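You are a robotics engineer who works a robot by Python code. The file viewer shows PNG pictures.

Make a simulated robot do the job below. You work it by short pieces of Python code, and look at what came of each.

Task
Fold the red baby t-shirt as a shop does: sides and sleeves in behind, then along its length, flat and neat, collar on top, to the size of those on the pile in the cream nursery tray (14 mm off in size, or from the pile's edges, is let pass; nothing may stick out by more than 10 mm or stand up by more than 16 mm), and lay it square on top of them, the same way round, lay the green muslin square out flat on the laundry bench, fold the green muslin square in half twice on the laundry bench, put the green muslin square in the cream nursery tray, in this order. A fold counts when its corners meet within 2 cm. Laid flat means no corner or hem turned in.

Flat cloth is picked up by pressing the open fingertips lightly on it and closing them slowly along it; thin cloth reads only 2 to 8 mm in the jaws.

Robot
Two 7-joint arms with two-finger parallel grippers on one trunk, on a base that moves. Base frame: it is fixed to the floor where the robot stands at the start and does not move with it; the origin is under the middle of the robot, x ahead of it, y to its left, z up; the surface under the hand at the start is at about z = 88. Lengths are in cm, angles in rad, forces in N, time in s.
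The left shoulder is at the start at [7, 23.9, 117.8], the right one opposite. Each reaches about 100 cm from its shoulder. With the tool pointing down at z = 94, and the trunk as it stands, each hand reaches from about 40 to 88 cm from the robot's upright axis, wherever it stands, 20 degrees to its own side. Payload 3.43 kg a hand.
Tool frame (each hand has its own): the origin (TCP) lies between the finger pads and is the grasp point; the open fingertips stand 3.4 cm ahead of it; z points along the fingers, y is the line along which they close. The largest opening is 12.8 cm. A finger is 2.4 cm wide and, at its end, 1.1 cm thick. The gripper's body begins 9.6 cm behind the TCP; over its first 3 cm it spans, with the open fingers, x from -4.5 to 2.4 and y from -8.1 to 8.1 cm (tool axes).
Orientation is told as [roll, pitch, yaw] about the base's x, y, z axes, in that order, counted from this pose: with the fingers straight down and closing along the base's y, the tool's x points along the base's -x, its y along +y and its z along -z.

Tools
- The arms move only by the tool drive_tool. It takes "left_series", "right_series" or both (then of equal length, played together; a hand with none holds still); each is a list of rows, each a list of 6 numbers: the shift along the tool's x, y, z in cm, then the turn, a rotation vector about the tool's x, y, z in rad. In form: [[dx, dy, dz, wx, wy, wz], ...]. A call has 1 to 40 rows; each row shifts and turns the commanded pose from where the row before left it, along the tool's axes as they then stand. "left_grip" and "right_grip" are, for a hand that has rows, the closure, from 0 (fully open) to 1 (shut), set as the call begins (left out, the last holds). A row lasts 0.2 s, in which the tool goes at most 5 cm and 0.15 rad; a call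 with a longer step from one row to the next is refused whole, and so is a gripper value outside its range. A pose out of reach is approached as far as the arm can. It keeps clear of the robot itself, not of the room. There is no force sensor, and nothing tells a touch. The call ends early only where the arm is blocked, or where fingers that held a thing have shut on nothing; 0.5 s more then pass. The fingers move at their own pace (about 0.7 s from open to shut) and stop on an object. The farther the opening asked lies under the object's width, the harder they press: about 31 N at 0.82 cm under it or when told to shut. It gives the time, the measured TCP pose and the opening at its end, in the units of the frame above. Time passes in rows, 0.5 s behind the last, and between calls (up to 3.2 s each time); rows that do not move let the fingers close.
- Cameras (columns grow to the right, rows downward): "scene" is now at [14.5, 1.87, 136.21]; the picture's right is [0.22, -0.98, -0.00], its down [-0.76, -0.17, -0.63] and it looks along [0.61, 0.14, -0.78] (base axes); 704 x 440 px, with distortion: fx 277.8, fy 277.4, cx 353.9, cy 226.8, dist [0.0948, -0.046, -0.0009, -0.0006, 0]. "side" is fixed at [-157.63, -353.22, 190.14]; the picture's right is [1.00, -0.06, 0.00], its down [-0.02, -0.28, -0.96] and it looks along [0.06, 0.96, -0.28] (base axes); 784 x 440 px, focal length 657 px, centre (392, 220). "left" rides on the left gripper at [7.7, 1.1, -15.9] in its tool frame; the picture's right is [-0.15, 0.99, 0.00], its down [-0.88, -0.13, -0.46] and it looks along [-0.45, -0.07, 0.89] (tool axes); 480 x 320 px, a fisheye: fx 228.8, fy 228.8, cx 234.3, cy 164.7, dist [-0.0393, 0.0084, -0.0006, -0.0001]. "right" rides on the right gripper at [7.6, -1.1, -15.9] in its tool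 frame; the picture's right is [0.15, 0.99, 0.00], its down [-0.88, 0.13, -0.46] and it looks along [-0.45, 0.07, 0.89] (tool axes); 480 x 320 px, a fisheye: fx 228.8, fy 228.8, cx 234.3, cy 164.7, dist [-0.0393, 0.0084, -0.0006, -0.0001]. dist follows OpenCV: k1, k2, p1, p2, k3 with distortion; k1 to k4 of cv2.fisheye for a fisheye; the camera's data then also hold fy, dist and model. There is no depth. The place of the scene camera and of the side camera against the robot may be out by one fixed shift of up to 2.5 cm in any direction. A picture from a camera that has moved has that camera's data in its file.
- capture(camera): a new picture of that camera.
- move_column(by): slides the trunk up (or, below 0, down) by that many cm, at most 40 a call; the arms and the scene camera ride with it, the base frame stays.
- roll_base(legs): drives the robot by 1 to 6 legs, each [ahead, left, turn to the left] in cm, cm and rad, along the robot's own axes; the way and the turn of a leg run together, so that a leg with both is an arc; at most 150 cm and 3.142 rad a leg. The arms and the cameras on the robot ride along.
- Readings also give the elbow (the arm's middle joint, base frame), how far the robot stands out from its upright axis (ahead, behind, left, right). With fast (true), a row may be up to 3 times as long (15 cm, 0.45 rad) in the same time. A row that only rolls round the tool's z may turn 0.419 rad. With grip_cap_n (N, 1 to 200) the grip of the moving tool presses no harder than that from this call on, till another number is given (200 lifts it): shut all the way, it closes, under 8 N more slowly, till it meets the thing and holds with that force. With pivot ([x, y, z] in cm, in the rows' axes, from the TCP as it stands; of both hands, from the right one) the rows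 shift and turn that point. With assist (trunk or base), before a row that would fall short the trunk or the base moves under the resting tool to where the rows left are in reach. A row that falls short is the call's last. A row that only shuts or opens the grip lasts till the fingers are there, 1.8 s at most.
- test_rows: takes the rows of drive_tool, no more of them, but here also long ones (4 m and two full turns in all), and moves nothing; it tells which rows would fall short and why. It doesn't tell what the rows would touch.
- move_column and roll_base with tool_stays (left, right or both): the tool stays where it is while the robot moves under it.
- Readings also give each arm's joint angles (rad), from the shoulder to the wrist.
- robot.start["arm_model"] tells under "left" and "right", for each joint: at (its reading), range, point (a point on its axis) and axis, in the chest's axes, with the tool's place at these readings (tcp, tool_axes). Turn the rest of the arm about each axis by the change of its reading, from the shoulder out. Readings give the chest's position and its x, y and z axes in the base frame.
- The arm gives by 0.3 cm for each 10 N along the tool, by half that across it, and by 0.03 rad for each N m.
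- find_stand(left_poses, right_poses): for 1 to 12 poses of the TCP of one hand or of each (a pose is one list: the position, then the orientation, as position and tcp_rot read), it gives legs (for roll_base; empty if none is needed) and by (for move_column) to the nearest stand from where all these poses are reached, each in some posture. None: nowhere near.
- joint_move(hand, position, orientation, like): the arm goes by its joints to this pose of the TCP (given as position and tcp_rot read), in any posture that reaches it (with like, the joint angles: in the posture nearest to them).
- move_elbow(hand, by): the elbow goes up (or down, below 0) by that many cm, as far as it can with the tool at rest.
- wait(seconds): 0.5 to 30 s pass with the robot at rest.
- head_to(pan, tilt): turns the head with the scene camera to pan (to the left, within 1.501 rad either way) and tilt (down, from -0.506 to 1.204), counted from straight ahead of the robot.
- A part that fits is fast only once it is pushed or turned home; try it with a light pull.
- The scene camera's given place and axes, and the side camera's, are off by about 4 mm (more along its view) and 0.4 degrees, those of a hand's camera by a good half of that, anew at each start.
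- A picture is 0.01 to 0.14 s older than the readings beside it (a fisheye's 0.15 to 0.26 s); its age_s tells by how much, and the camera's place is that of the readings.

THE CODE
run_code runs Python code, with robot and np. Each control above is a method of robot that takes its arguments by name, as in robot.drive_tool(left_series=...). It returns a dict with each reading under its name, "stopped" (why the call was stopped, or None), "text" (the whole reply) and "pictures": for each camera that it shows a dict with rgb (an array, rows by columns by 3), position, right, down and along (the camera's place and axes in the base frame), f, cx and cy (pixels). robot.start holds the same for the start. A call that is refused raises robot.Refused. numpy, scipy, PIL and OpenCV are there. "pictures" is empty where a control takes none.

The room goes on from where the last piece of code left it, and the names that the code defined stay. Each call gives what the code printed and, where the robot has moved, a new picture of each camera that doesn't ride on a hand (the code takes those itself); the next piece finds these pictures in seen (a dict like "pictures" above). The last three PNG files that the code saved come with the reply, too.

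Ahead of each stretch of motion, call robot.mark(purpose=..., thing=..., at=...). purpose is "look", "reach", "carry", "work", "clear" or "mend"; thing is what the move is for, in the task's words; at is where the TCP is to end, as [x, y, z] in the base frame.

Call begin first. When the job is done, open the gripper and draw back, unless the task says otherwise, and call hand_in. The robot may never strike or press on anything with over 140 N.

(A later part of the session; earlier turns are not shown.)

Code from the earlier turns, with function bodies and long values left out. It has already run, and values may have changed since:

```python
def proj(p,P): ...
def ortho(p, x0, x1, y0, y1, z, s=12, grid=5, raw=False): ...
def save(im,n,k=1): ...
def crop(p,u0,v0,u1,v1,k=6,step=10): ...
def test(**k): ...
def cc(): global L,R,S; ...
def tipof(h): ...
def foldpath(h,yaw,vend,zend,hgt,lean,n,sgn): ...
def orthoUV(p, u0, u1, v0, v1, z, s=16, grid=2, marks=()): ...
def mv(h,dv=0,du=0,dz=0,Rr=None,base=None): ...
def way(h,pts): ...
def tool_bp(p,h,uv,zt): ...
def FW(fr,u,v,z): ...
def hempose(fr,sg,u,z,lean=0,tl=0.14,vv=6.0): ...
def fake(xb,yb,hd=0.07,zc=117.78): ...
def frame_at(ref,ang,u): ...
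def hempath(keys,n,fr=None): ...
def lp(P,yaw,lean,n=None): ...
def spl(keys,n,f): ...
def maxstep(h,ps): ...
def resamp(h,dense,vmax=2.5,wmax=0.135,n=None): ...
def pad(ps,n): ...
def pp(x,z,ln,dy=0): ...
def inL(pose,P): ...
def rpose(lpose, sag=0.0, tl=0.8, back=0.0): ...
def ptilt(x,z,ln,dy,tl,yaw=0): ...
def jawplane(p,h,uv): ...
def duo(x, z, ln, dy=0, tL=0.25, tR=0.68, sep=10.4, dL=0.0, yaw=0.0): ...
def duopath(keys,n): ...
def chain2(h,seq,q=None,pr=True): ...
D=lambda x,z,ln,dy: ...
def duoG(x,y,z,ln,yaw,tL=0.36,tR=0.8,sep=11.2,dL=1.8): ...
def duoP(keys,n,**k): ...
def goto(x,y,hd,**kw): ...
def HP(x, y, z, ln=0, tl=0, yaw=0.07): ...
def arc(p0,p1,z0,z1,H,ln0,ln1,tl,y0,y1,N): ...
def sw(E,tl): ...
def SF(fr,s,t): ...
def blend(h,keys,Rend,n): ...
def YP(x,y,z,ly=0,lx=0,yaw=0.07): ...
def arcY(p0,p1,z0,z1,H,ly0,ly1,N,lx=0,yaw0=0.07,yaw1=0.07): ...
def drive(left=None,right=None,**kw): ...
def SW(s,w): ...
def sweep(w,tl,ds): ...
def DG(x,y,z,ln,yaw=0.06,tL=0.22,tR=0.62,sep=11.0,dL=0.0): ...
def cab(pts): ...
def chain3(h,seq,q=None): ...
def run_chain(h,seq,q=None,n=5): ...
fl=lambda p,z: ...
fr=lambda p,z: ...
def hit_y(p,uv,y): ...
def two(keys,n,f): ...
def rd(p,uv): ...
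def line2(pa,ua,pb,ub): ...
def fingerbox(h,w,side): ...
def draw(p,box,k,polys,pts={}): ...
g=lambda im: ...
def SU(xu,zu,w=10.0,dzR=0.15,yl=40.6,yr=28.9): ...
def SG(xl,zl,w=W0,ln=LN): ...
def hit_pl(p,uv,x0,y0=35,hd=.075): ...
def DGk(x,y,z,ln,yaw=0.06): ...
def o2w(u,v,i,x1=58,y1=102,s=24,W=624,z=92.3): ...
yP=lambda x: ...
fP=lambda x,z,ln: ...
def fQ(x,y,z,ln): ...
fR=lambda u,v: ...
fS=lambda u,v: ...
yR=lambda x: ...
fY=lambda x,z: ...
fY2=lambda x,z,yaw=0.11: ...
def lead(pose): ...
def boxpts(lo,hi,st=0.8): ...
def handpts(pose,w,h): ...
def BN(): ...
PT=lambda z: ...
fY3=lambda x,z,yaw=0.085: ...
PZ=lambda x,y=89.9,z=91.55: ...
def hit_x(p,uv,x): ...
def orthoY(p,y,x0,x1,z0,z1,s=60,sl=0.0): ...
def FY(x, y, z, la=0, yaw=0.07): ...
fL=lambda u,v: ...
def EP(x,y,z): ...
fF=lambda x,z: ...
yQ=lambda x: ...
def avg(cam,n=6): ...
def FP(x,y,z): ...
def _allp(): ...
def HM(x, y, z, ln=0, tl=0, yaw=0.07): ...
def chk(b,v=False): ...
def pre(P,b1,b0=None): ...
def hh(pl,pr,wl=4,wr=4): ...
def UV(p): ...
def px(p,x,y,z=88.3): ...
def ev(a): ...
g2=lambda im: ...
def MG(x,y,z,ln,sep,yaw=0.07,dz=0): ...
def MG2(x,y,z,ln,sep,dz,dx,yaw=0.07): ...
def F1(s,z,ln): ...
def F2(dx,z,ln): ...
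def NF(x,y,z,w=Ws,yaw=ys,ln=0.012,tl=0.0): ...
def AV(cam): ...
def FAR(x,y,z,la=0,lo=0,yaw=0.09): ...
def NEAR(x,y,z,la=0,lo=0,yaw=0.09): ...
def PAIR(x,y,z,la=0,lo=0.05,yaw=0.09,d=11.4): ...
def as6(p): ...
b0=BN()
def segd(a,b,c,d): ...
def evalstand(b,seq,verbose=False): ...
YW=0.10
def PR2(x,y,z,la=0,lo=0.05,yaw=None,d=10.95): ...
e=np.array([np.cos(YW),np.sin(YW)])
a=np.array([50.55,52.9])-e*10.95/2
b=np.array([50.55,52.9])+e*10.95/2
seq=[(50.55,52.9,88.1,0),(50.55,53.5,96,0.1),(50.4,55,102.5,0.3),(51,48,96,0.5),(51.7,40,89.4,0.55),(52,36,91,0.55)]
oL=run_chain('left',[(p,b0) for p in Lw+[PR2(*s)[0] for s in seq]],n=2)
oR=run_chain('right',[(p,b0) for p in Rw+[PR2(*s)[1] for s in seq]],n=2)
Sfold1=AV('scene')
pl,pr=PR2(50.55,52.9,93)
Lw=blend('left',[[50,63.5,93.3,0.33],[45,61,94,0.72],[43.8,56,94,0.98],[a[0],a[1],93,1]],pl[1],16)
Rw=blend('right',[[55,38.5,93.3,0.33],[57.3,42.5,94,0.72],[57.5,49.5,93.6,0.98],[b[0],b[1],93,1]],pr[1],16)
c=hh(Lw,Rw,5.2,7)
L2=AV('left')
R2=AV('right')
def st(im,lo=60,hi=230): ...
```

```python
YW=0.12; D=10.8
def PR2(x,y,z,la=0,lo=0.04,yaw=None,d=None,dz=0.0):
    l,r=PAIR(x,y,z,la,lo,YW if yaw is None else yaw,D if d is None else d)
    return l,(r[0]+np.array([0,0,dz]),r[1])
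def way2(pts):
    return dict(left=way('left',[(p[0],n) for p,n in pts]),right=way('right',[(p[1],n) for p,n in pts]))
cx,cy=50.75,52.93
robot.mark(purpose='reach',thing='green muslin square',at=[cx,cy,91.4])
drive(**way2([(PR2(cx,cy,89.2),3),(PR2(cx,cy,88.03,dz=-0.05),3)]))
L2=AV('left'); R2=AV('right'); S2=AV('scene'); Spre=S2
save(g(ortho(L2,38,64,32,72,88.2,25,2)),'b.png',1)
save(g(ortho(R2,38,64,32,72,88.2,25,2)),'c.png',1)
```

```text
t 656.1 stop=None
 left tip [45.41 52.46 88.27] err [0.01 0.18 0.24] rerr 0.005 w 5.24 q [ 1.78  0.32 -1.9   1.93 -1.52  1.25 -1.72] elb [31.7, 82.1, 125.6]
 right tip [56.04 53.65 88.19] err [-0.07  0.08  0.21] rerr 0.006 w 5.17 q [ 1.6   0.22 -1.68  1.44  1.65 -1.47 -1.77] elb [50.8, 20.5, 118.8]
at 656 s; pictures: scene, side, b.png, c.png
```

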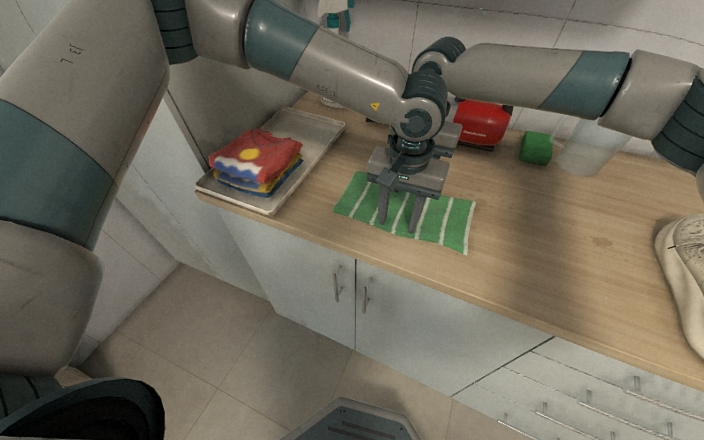

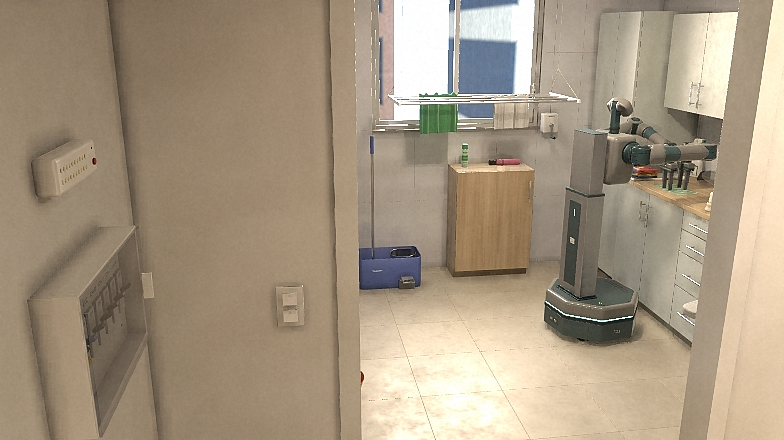

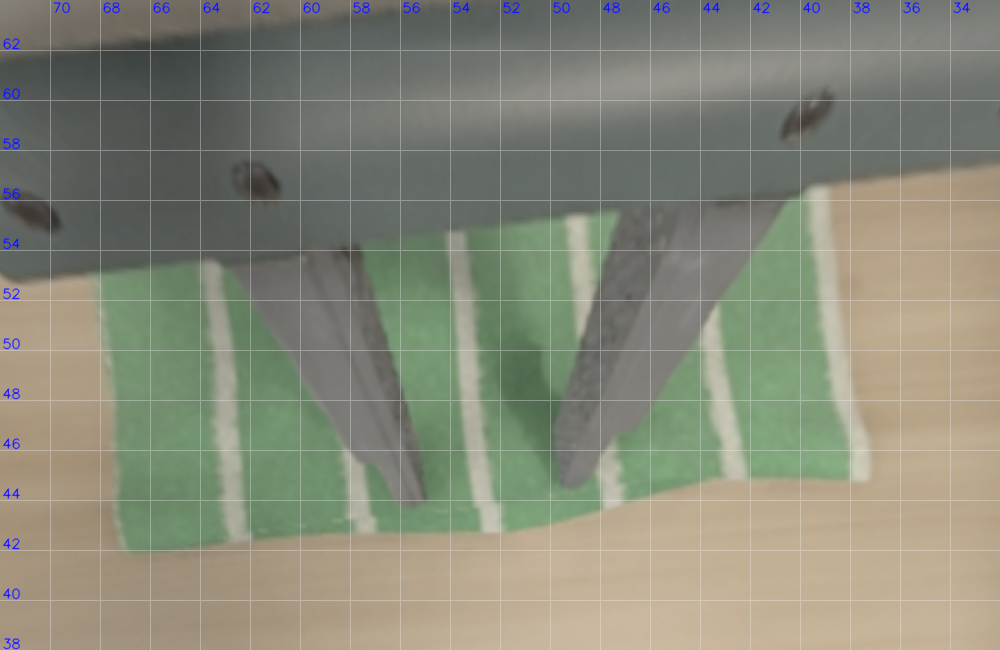

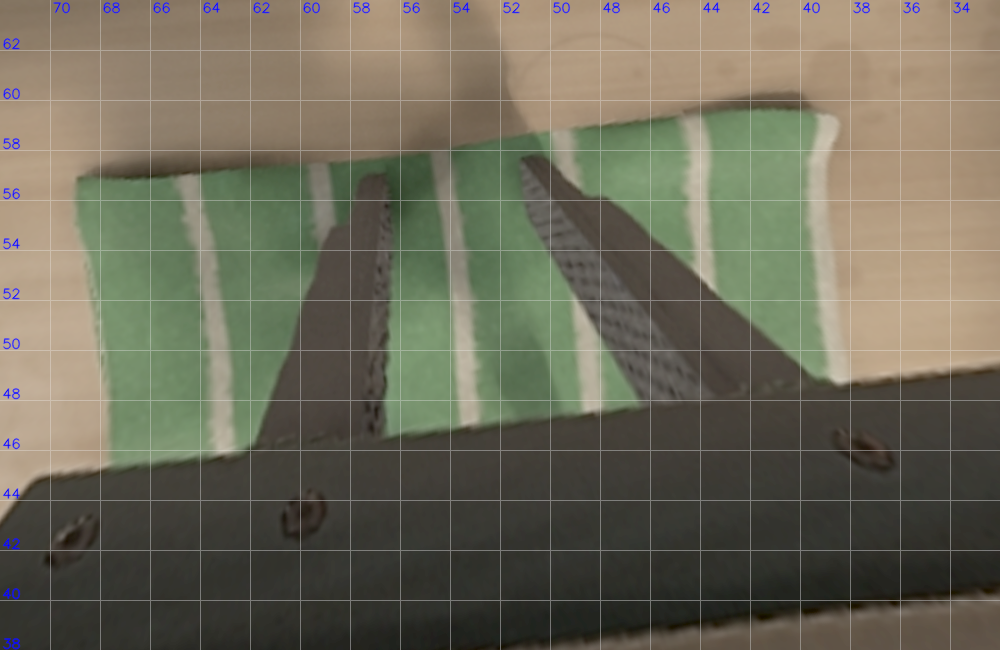

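```python
robot.mark(purpose='work',thing='green muslin square',at=[cx,cy,91.4])
P=PR2(cx,cy,88.03,dz=-0.05)
drive(left=[P[0]]*3,right=[P[1]]*3,lw=2.4,rw=2.4,grip_cap_n=7)
L2=AV('left'); R2=AV('right'); S2=AV('scene')
save(g(ortho(L2,38,64,32,72,88.2,25,2)),'a.png',1)
save(g(ortho(R2,38,64,32,72,88.2,25,2)),'b.png',1)
save(g(ortho(S2,38,64,32,72,88.2,25,2)),'c.png',1)
```

```text
t 659.1 stop=None
 left tip [45.46 52.45 88.26] err [0.08 0.17 0.23] rerr 0.006 w 2.35 q [ 1.78  0.32 -1.9   1.93 -1.52  1.25 -1.73] elb [31.7, 82.1, 125.5]
 right tip [56.1  53.7  88.18] err [-0.03  0.13  0.2 ] rerr 0.003 w 2.26 q [ 1.6   0.22 -1.68  1.44  1.64 -1.47 -1.77] elb [50.8, 20.5, 118.8]
at 659 s; pictures: scene, side, a.png, b.png, c.png
```

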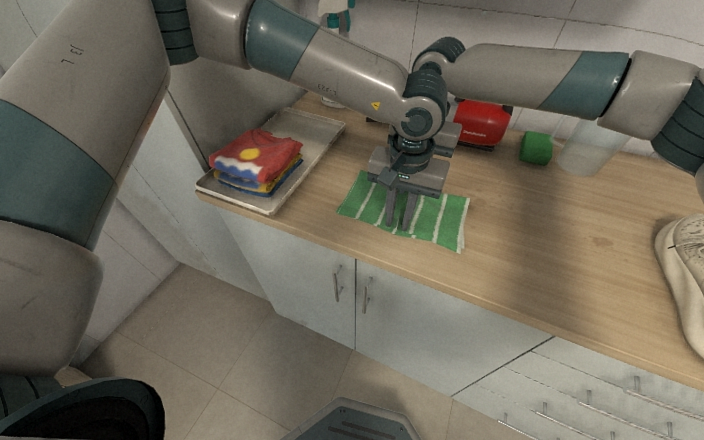

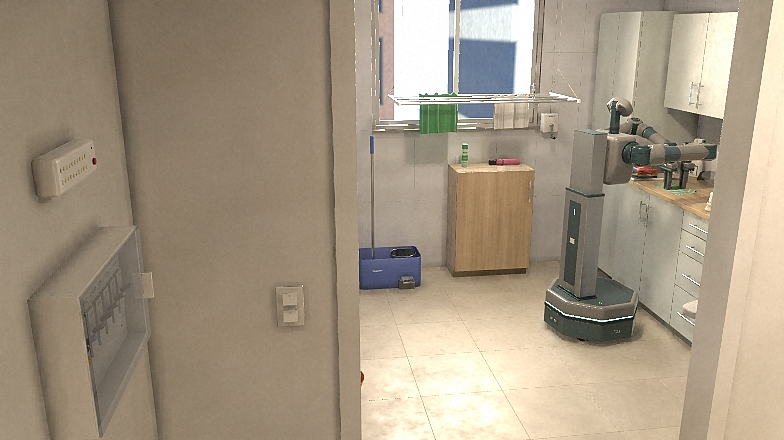

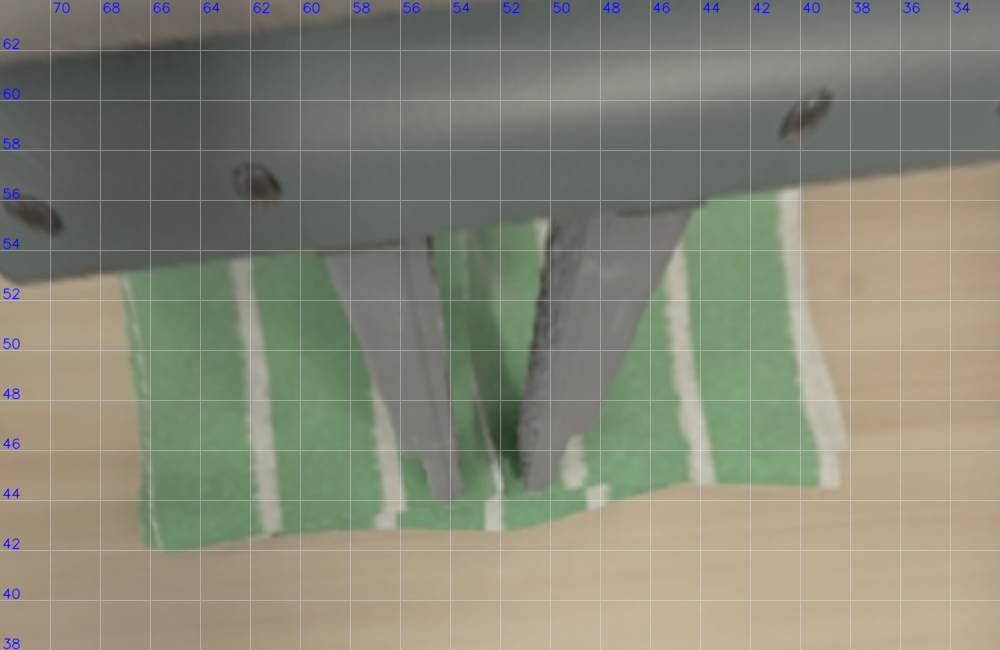

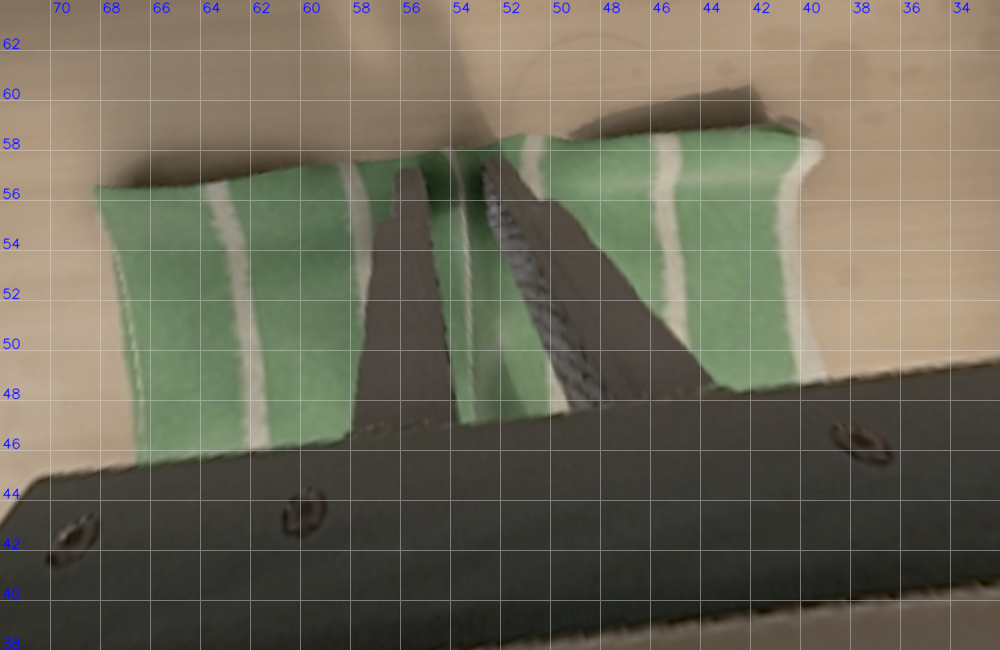

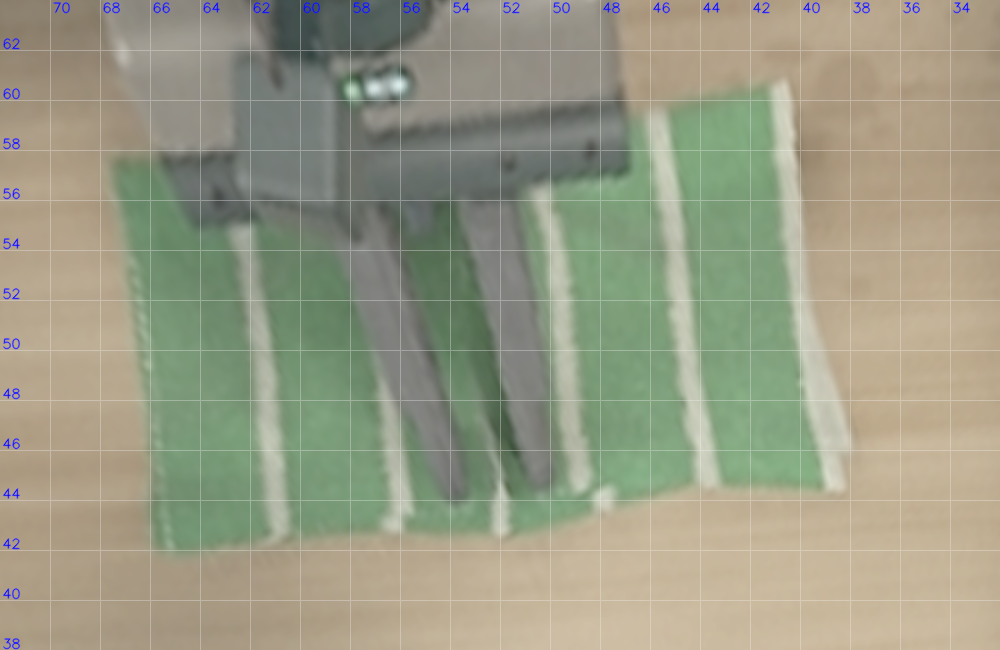

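```python
u=np.ravel(proj(L2,np.array([45.5,52.4,88.5]))).astype(int)
save(st(g(crop(L2,u[0]-60,u[1]-45,u[0]+60,u[1]+75,8,20)),30,220),'a.png',1)
u=np.ravel(proj(R2,np.array([56,53.7,88.5]))).astype(int)
save(st(g(crop(R2,u[0]-60,u[1]-45,u[0]+60,u[1]+75,8,20)),10,200),'b.png',1)
u=np.ravel(proj(S2,np.array([47,52.4,88.5]))).astype(int)
save(st(g(crop(S2,u[0]-30,u[1]-35,u[0]+30,u[1]+20,16,10)),30,220),'c.png',1)
```

```text
at 659 s; pictures: a.png, b.png, c.png
```

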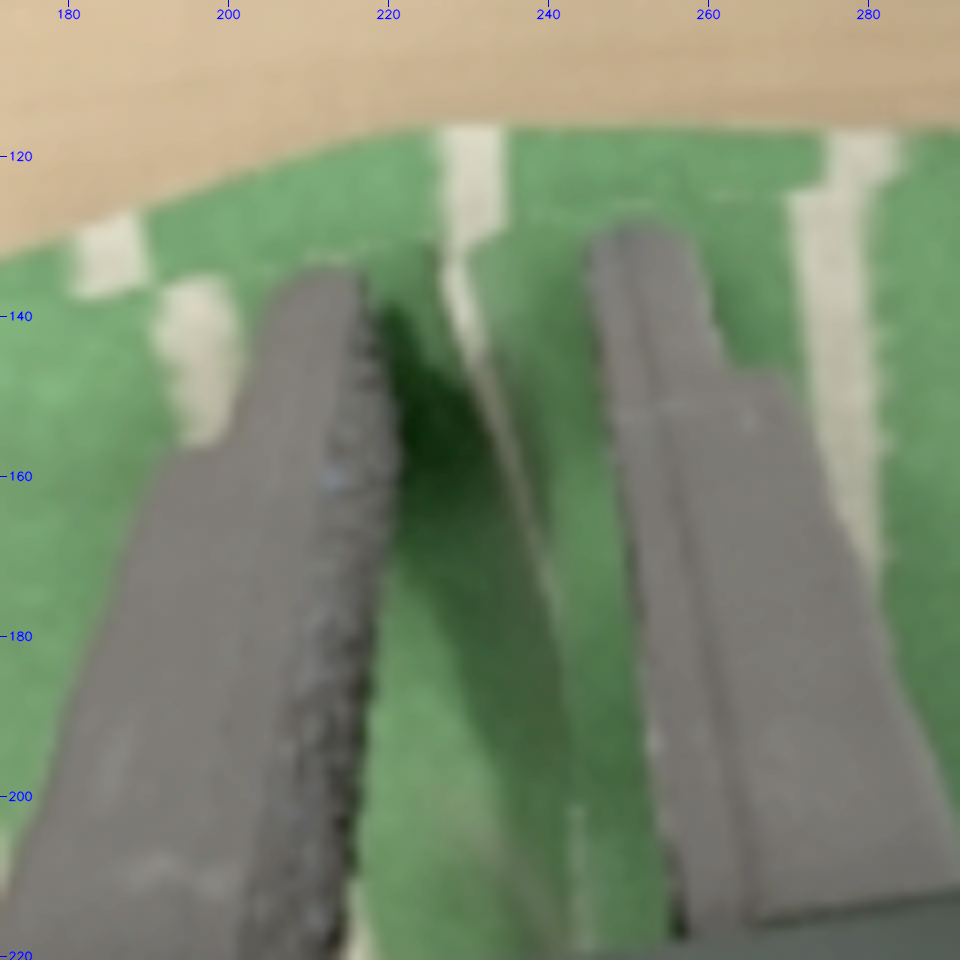

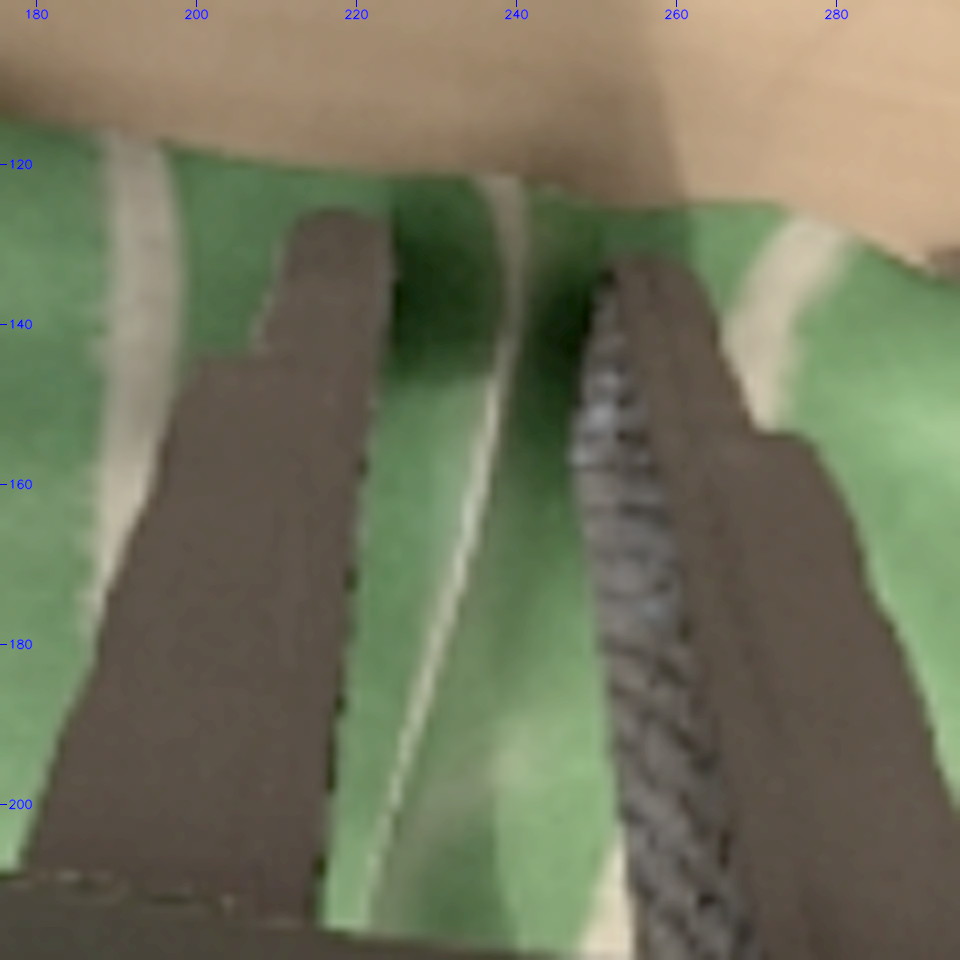

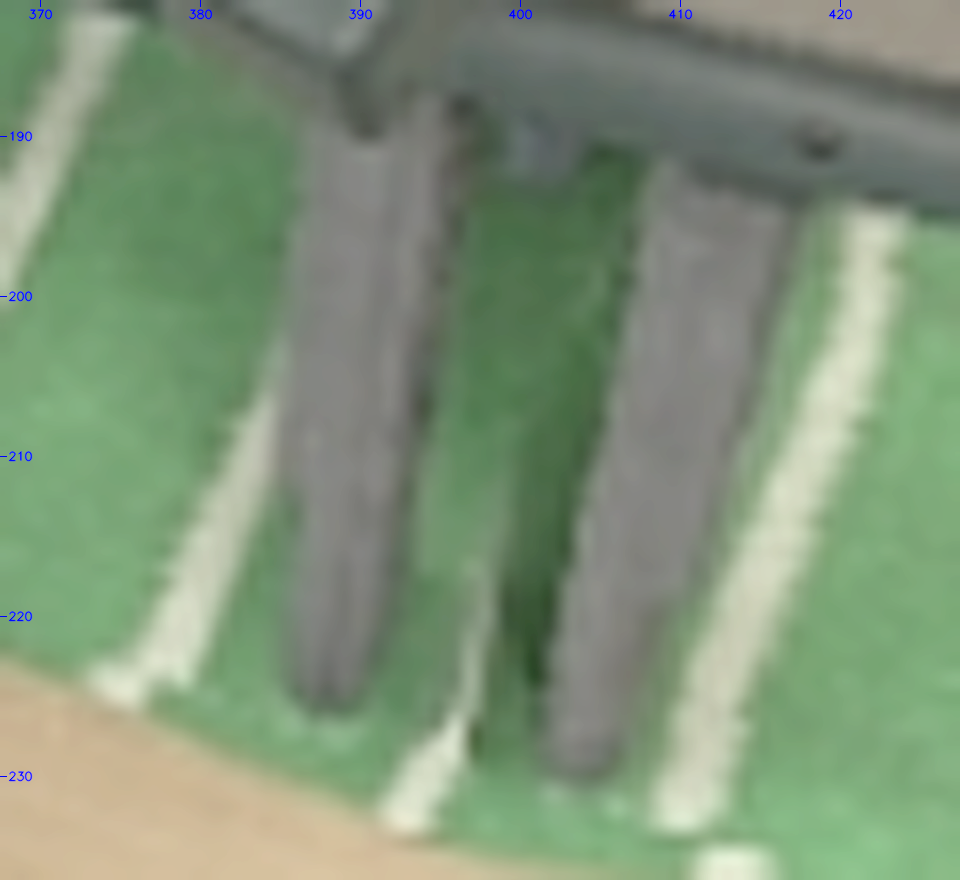

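```python
drive(left=[P[0]]*2,right=[P[1]]*2,lw=1.25,rw=1.25,grip_cap_n=7)
def pinchviews(Pl=(45.5,52.4,88.5),Pr=(56,53.7,88.5)):
    global L2,R2,S2
    L2=AV('left'); R2=AV('right'); S2=AV('scene')
    u=np.ravel(proj(L2,np.array(Pl))).astype(int)
    A=st(g(crop(L2,u[0]-60,u[1]-45,u[0]+60,u[1]+75,6,20)),30,220)
    u=np.ravel(proj(R2,np.array(Pr))).astype(int)
    B=st(g(crop(R2,u[0]-60,u[1]-45,u[0]+60,u[1]+75,6,20)),10,200)
    save(np.hstack([A,B]),'a.png',1)
pinchviews()
save(g(ortho(L2,38,64,32,72,88.2,25,2)),'b.png',1)
save(g(ortho(S2,38,64,32,72,88.2,25,2)),'c.png',1)
```

```text
t 660.5 stop=None
 left tip [45.46 52.46 88.26] err [0.07 0.19 0.23] rerr 0.007 w 1.15 q [ 1.78  0.32 -1.9   1.93 -1.52  1.25 -1.72] elb [31.7, 82.1, 125.5]
 right tip [56.08 53.76 88.19] err [-0.03  0.18  0.21] rerr 0.003 w 1.24 q [ 1.59  0.21 -1.68  1.43  1.64 -1.48 -1.78] elb [50.8, 20.6, 118.7]
at 661 s; pictures: scene, side, a.png, b.png, c.png
```

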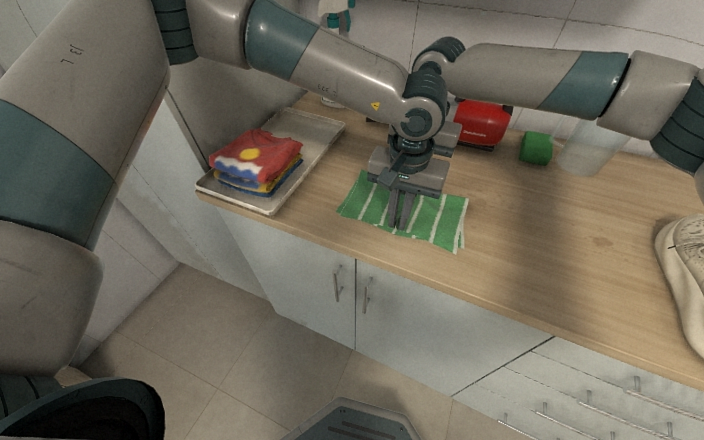

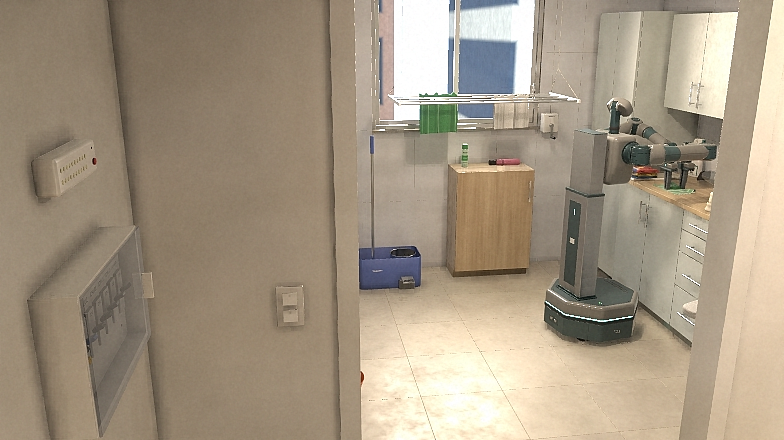

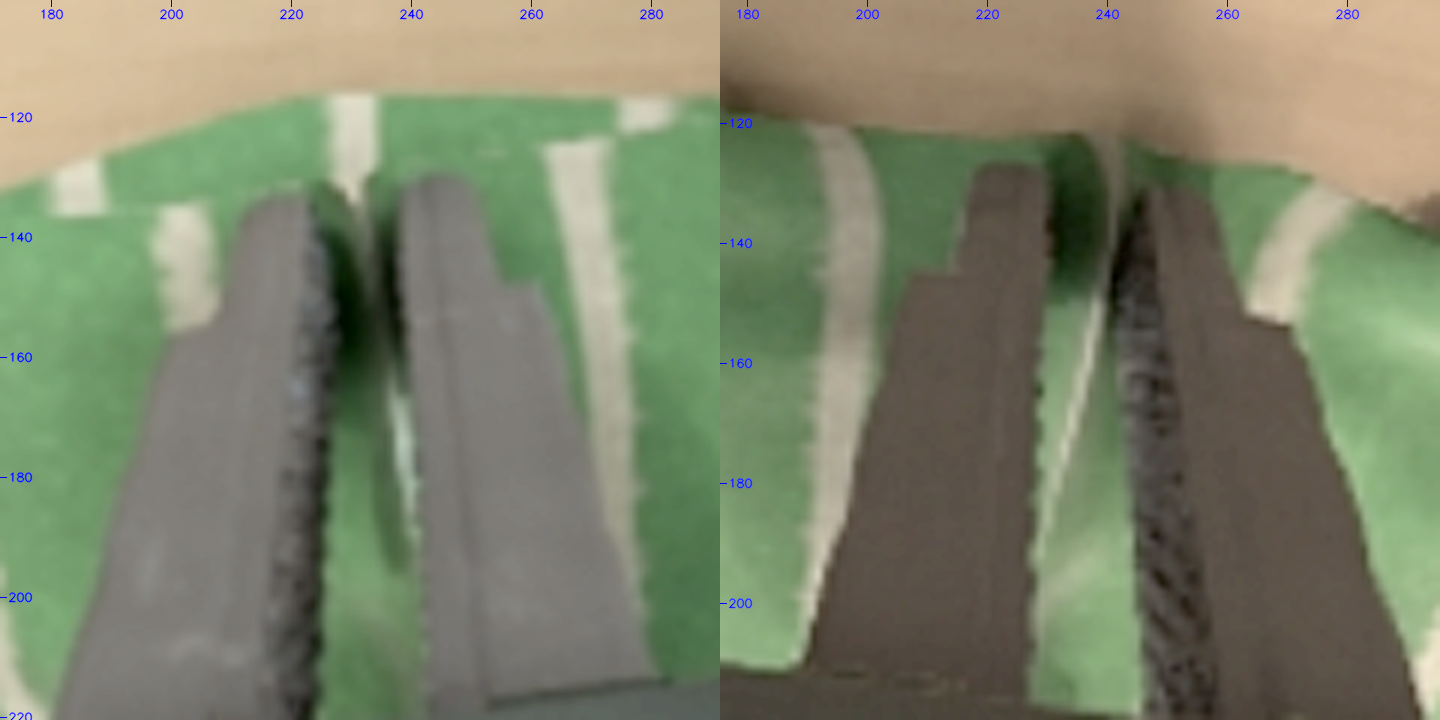

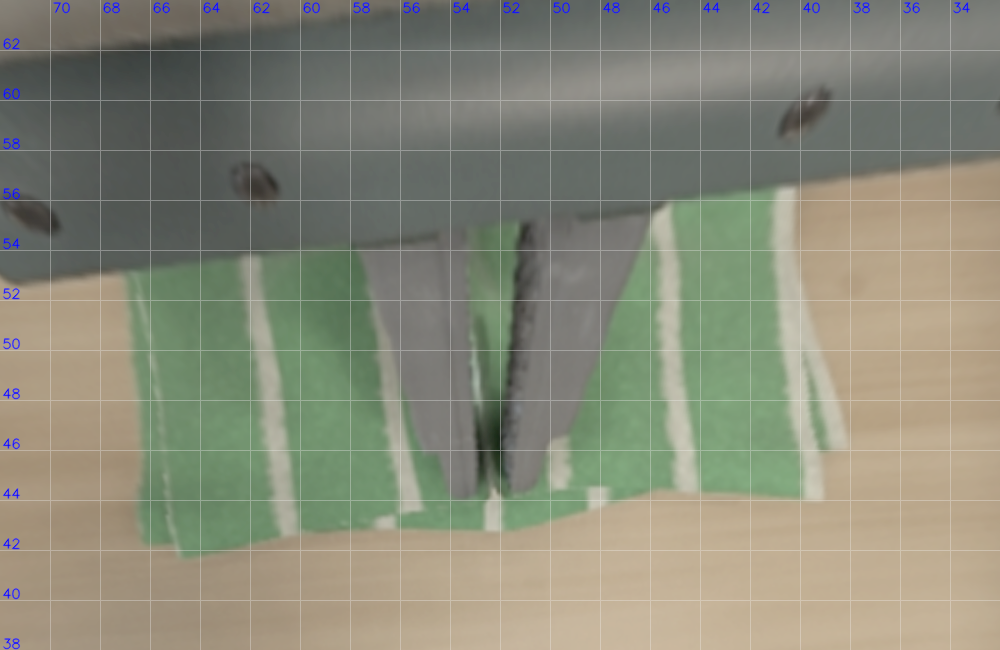

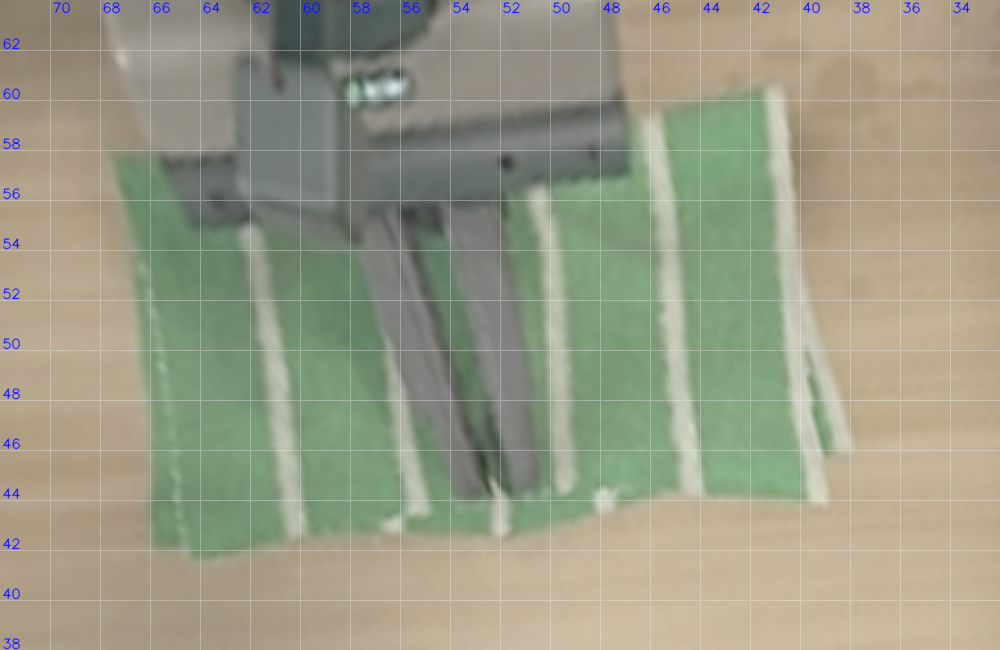

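```python
robot.mark(purpose='mend',thing='green muslin square',at=[45.4,52.3,91.4])
drive(left=[P[0]]*2,right=[P[1]]*2,lw=3.3,rw=0,grip_cap_n=7)
drive(left=[P[0]]*2,lw=5.2,grip_cap_n=200)
pinchviews()
save(g(ortho(L2,38,64,32,72,88.2,25,2)),'b.png',1)
save(g(ortho(R2,38,64,32,72,88.2,25,2)),'c.png',1)
```

```text
t 661.5 stop=None
 left tip [45.44 52.41 88.26] err [0.05 0.13 0.23] rerr 0.004 w 3.23 q [ 1.78  0.32 -1.9   1.93 -1.52  1.25 -1.73] elb [31.7, 82.1, 125.5]
 right tip [56.11 53.73 88.19] err [-0.01  0.14  0.21] rerr 0.005 w 0.60 q [ 1.59  0.22 -1.68  1.43  1.64 -1.48 -1.78] elb [50.8, 20.5, 118.7]
t 662.3 stop=None
 left tip [45.43 52.41 88.26] err [0.04 0.13 0.23] rerr 0.004 w 5.17 q [ 1.78  0.32 -1.9   1.93 -1.52  1.25 -1.73] elb [31.7, 82.1, 125.5]
 right tip [56.11 53.72 88.19] err [-0.01  0.13  0.21] rerr 0.005 w 0.60 q [ 1.59  0.22 -1.68  1.43  1.64 -1.48 -1.78] elb [50.8, 20.5, 118.7]
at 662 s; pictures: scene, side, a.png, b.png, c.png
```

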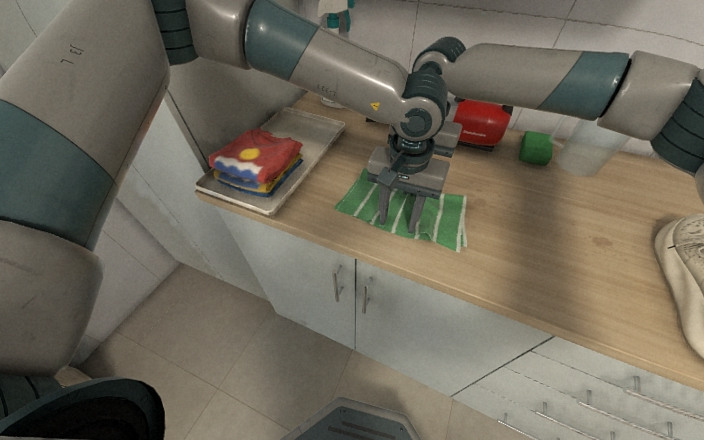

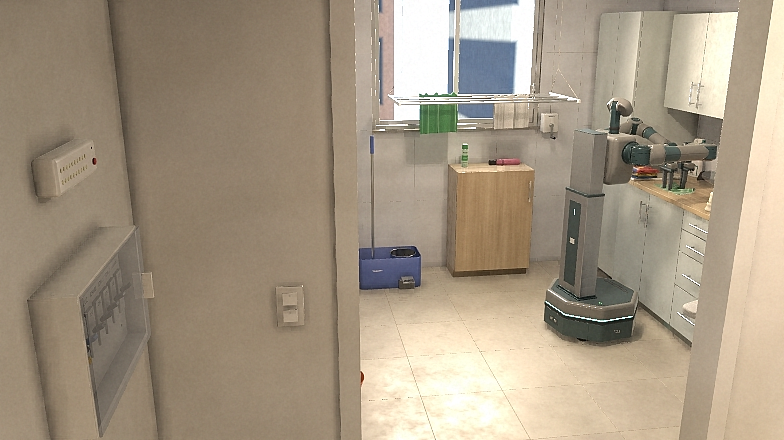

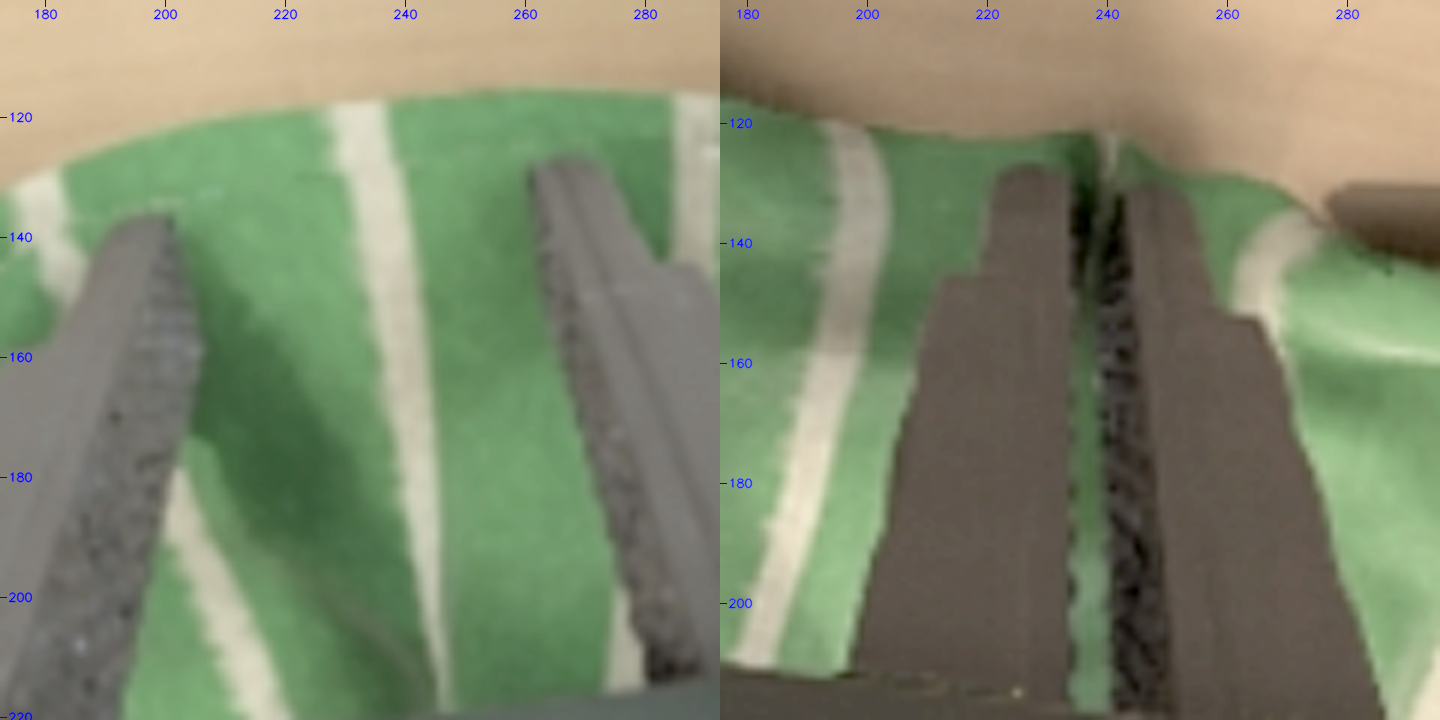

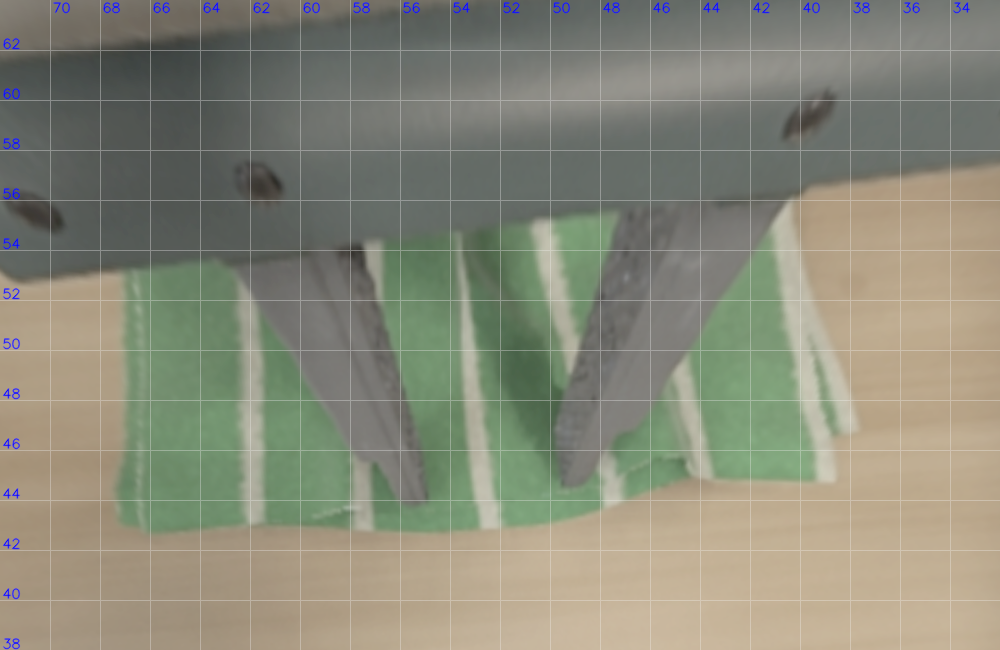

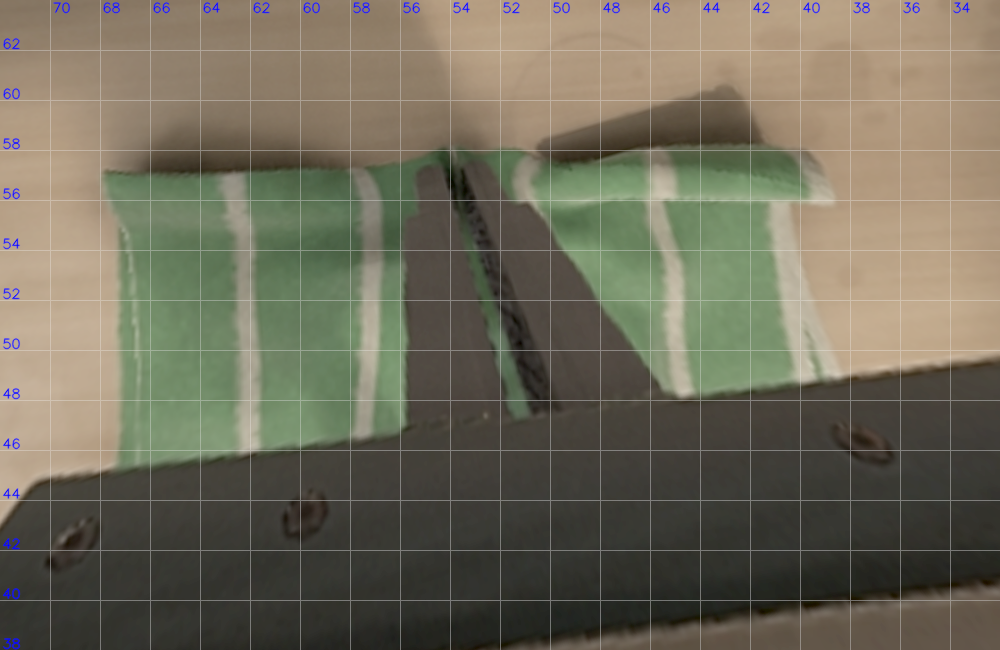

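```python
def NH(x,y,z,lo=0.09,la=0,yaw=0.11): return NEAR(x,y,z,la,lo,yaw)
robot.mark(purpose='mend',thing='green muslin square',at=[43.7,52.0,91.4])
drive(left=way('left',[(NH(45.1,52.2,89.3,0.05),2)]),quiet=True)
drive(left=way('left',[(NH(44.1,51.98,89.2),2),(NH(44.0,51.95,88.03),3)]),lw=5.8,grip_cap_n=200)
pinchviews((44,52.1,88.5))
save(g(ortho(L2,38,64,32,72,88.2,25,2)),'b.png',1)
```

```text
t 665.0 stop=None
 left tip [43.92 52.06 88.22] err [-0.1   0.11  0.18] rerr 0.006 w 5.83 q [ 1.8   0.33 -1.92  2.03 -1.6   1.23 -1.63] elb [31.4, 82.2, 126.2]
 right tip [56.07 53.72 88.19] err [-0.05  0.14  0.21] rerr 0.004 w 0.58 q [ 1.6   0.22 -1.68  1.44  1.64 -1.48 -1.77] elb [50.8, 20.5, 118.7]
at 665 s; pictures: scene, side, a.png, b.png
```

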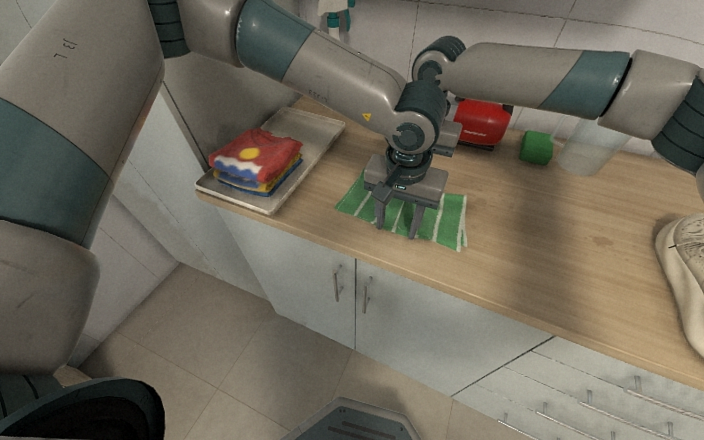

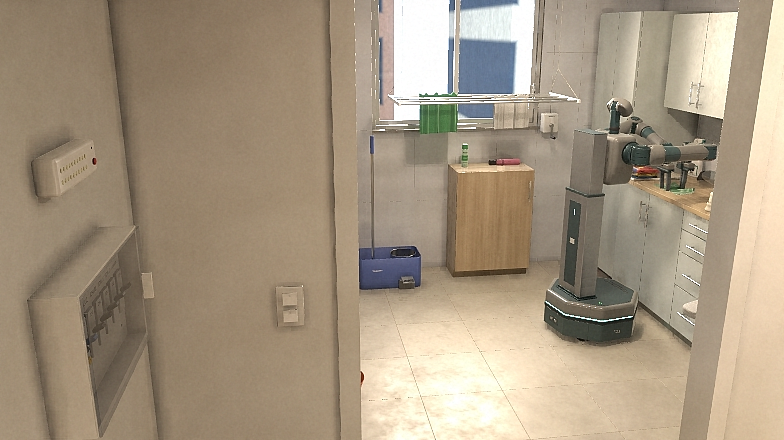

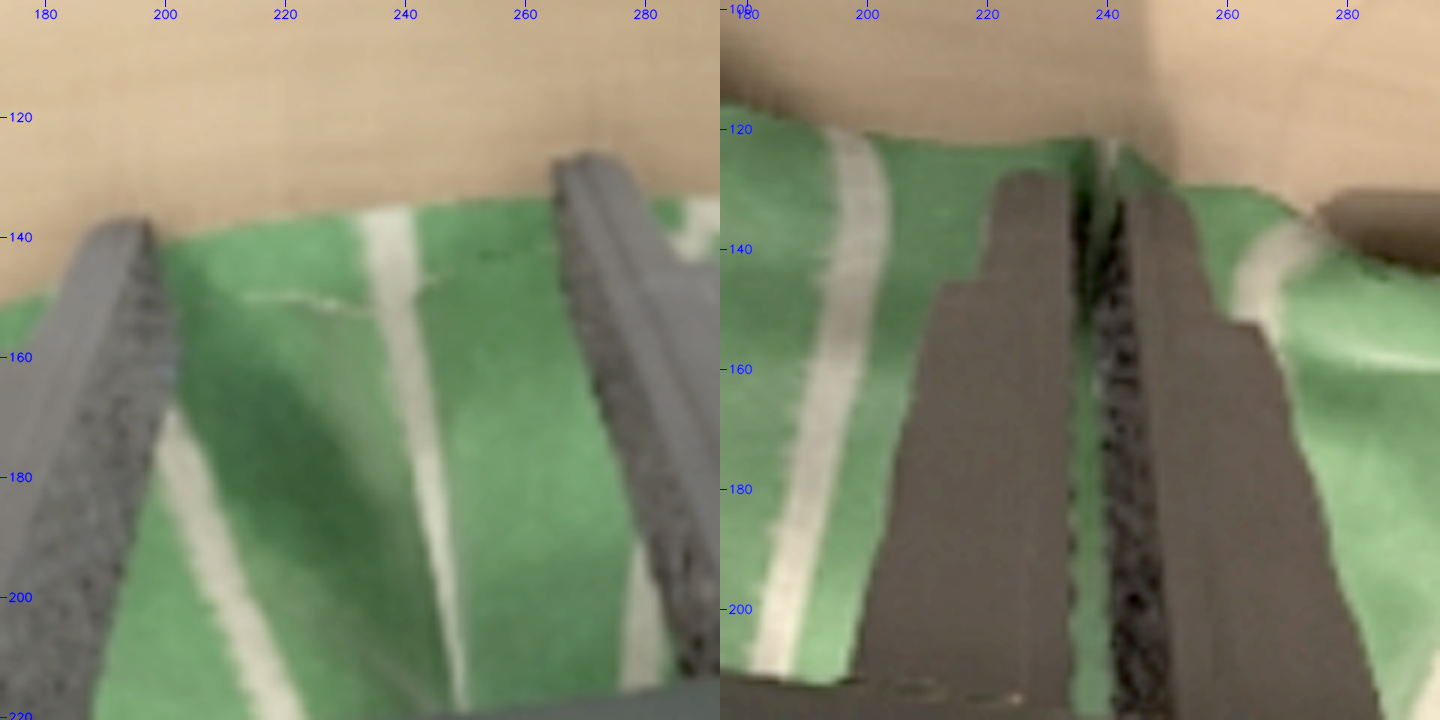

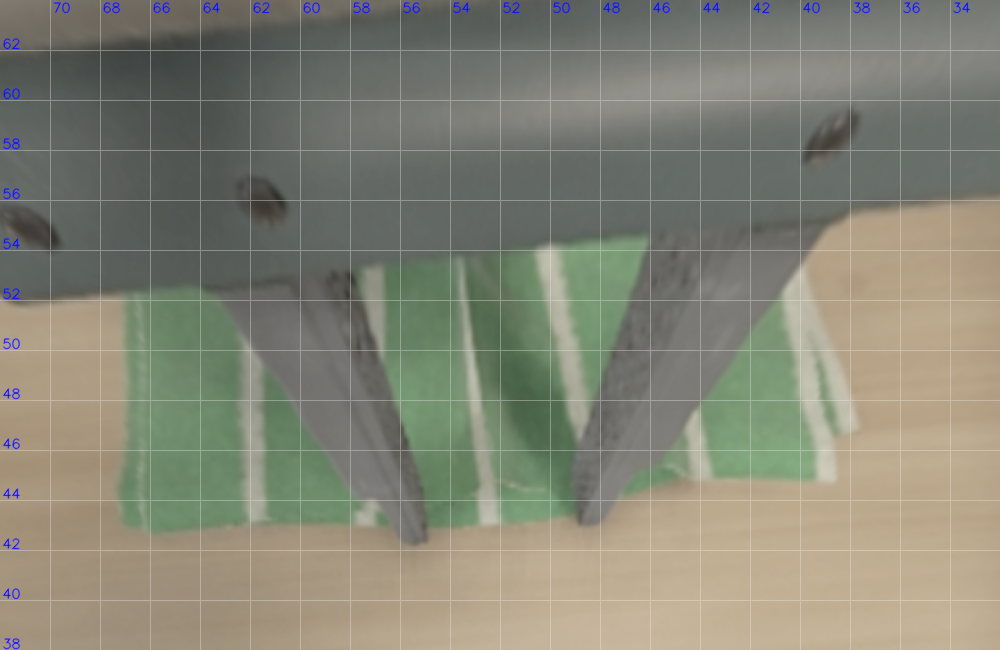

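```python
robot.mark(purpose='work',thing='green muslin square',at=[43.7,52.0,91.4])
PN=NH(44.0,51.95,88.03)
drive(left=[PN]*3,lw=2.6,grip_cap_n=7)
pinchviews((44,52.1,88.5))
save(g(ortho(L2,38,64,32,72,88.2,25,2)),'b.png',1)
save(g(ortho(S2,38,64,32,72,88.2,25,2)),'c.png',1)
```

```text
t 668.0 stop=None
 left tip [43.96 51.99 88.22] err [-0.06  0.05  0.18] rerr 0.006 w 2.43 q [ 1.8   0.33 -1.92  2.02 -1.6   1.23 -1.63] elb [31.4, 82.2, 126.1]
 right tip [56.09 53.72 88.19] err [-0.03  0.14  0.21] rerr 0.004 w 0.58 q [ 1.6   0.22 -1.68  1.44  1.64 -1.48 -1.77] elb [50.8, 20.5, 118.6]
at 668 s; pictures: scene, side, a.png, b.png, c.png
```

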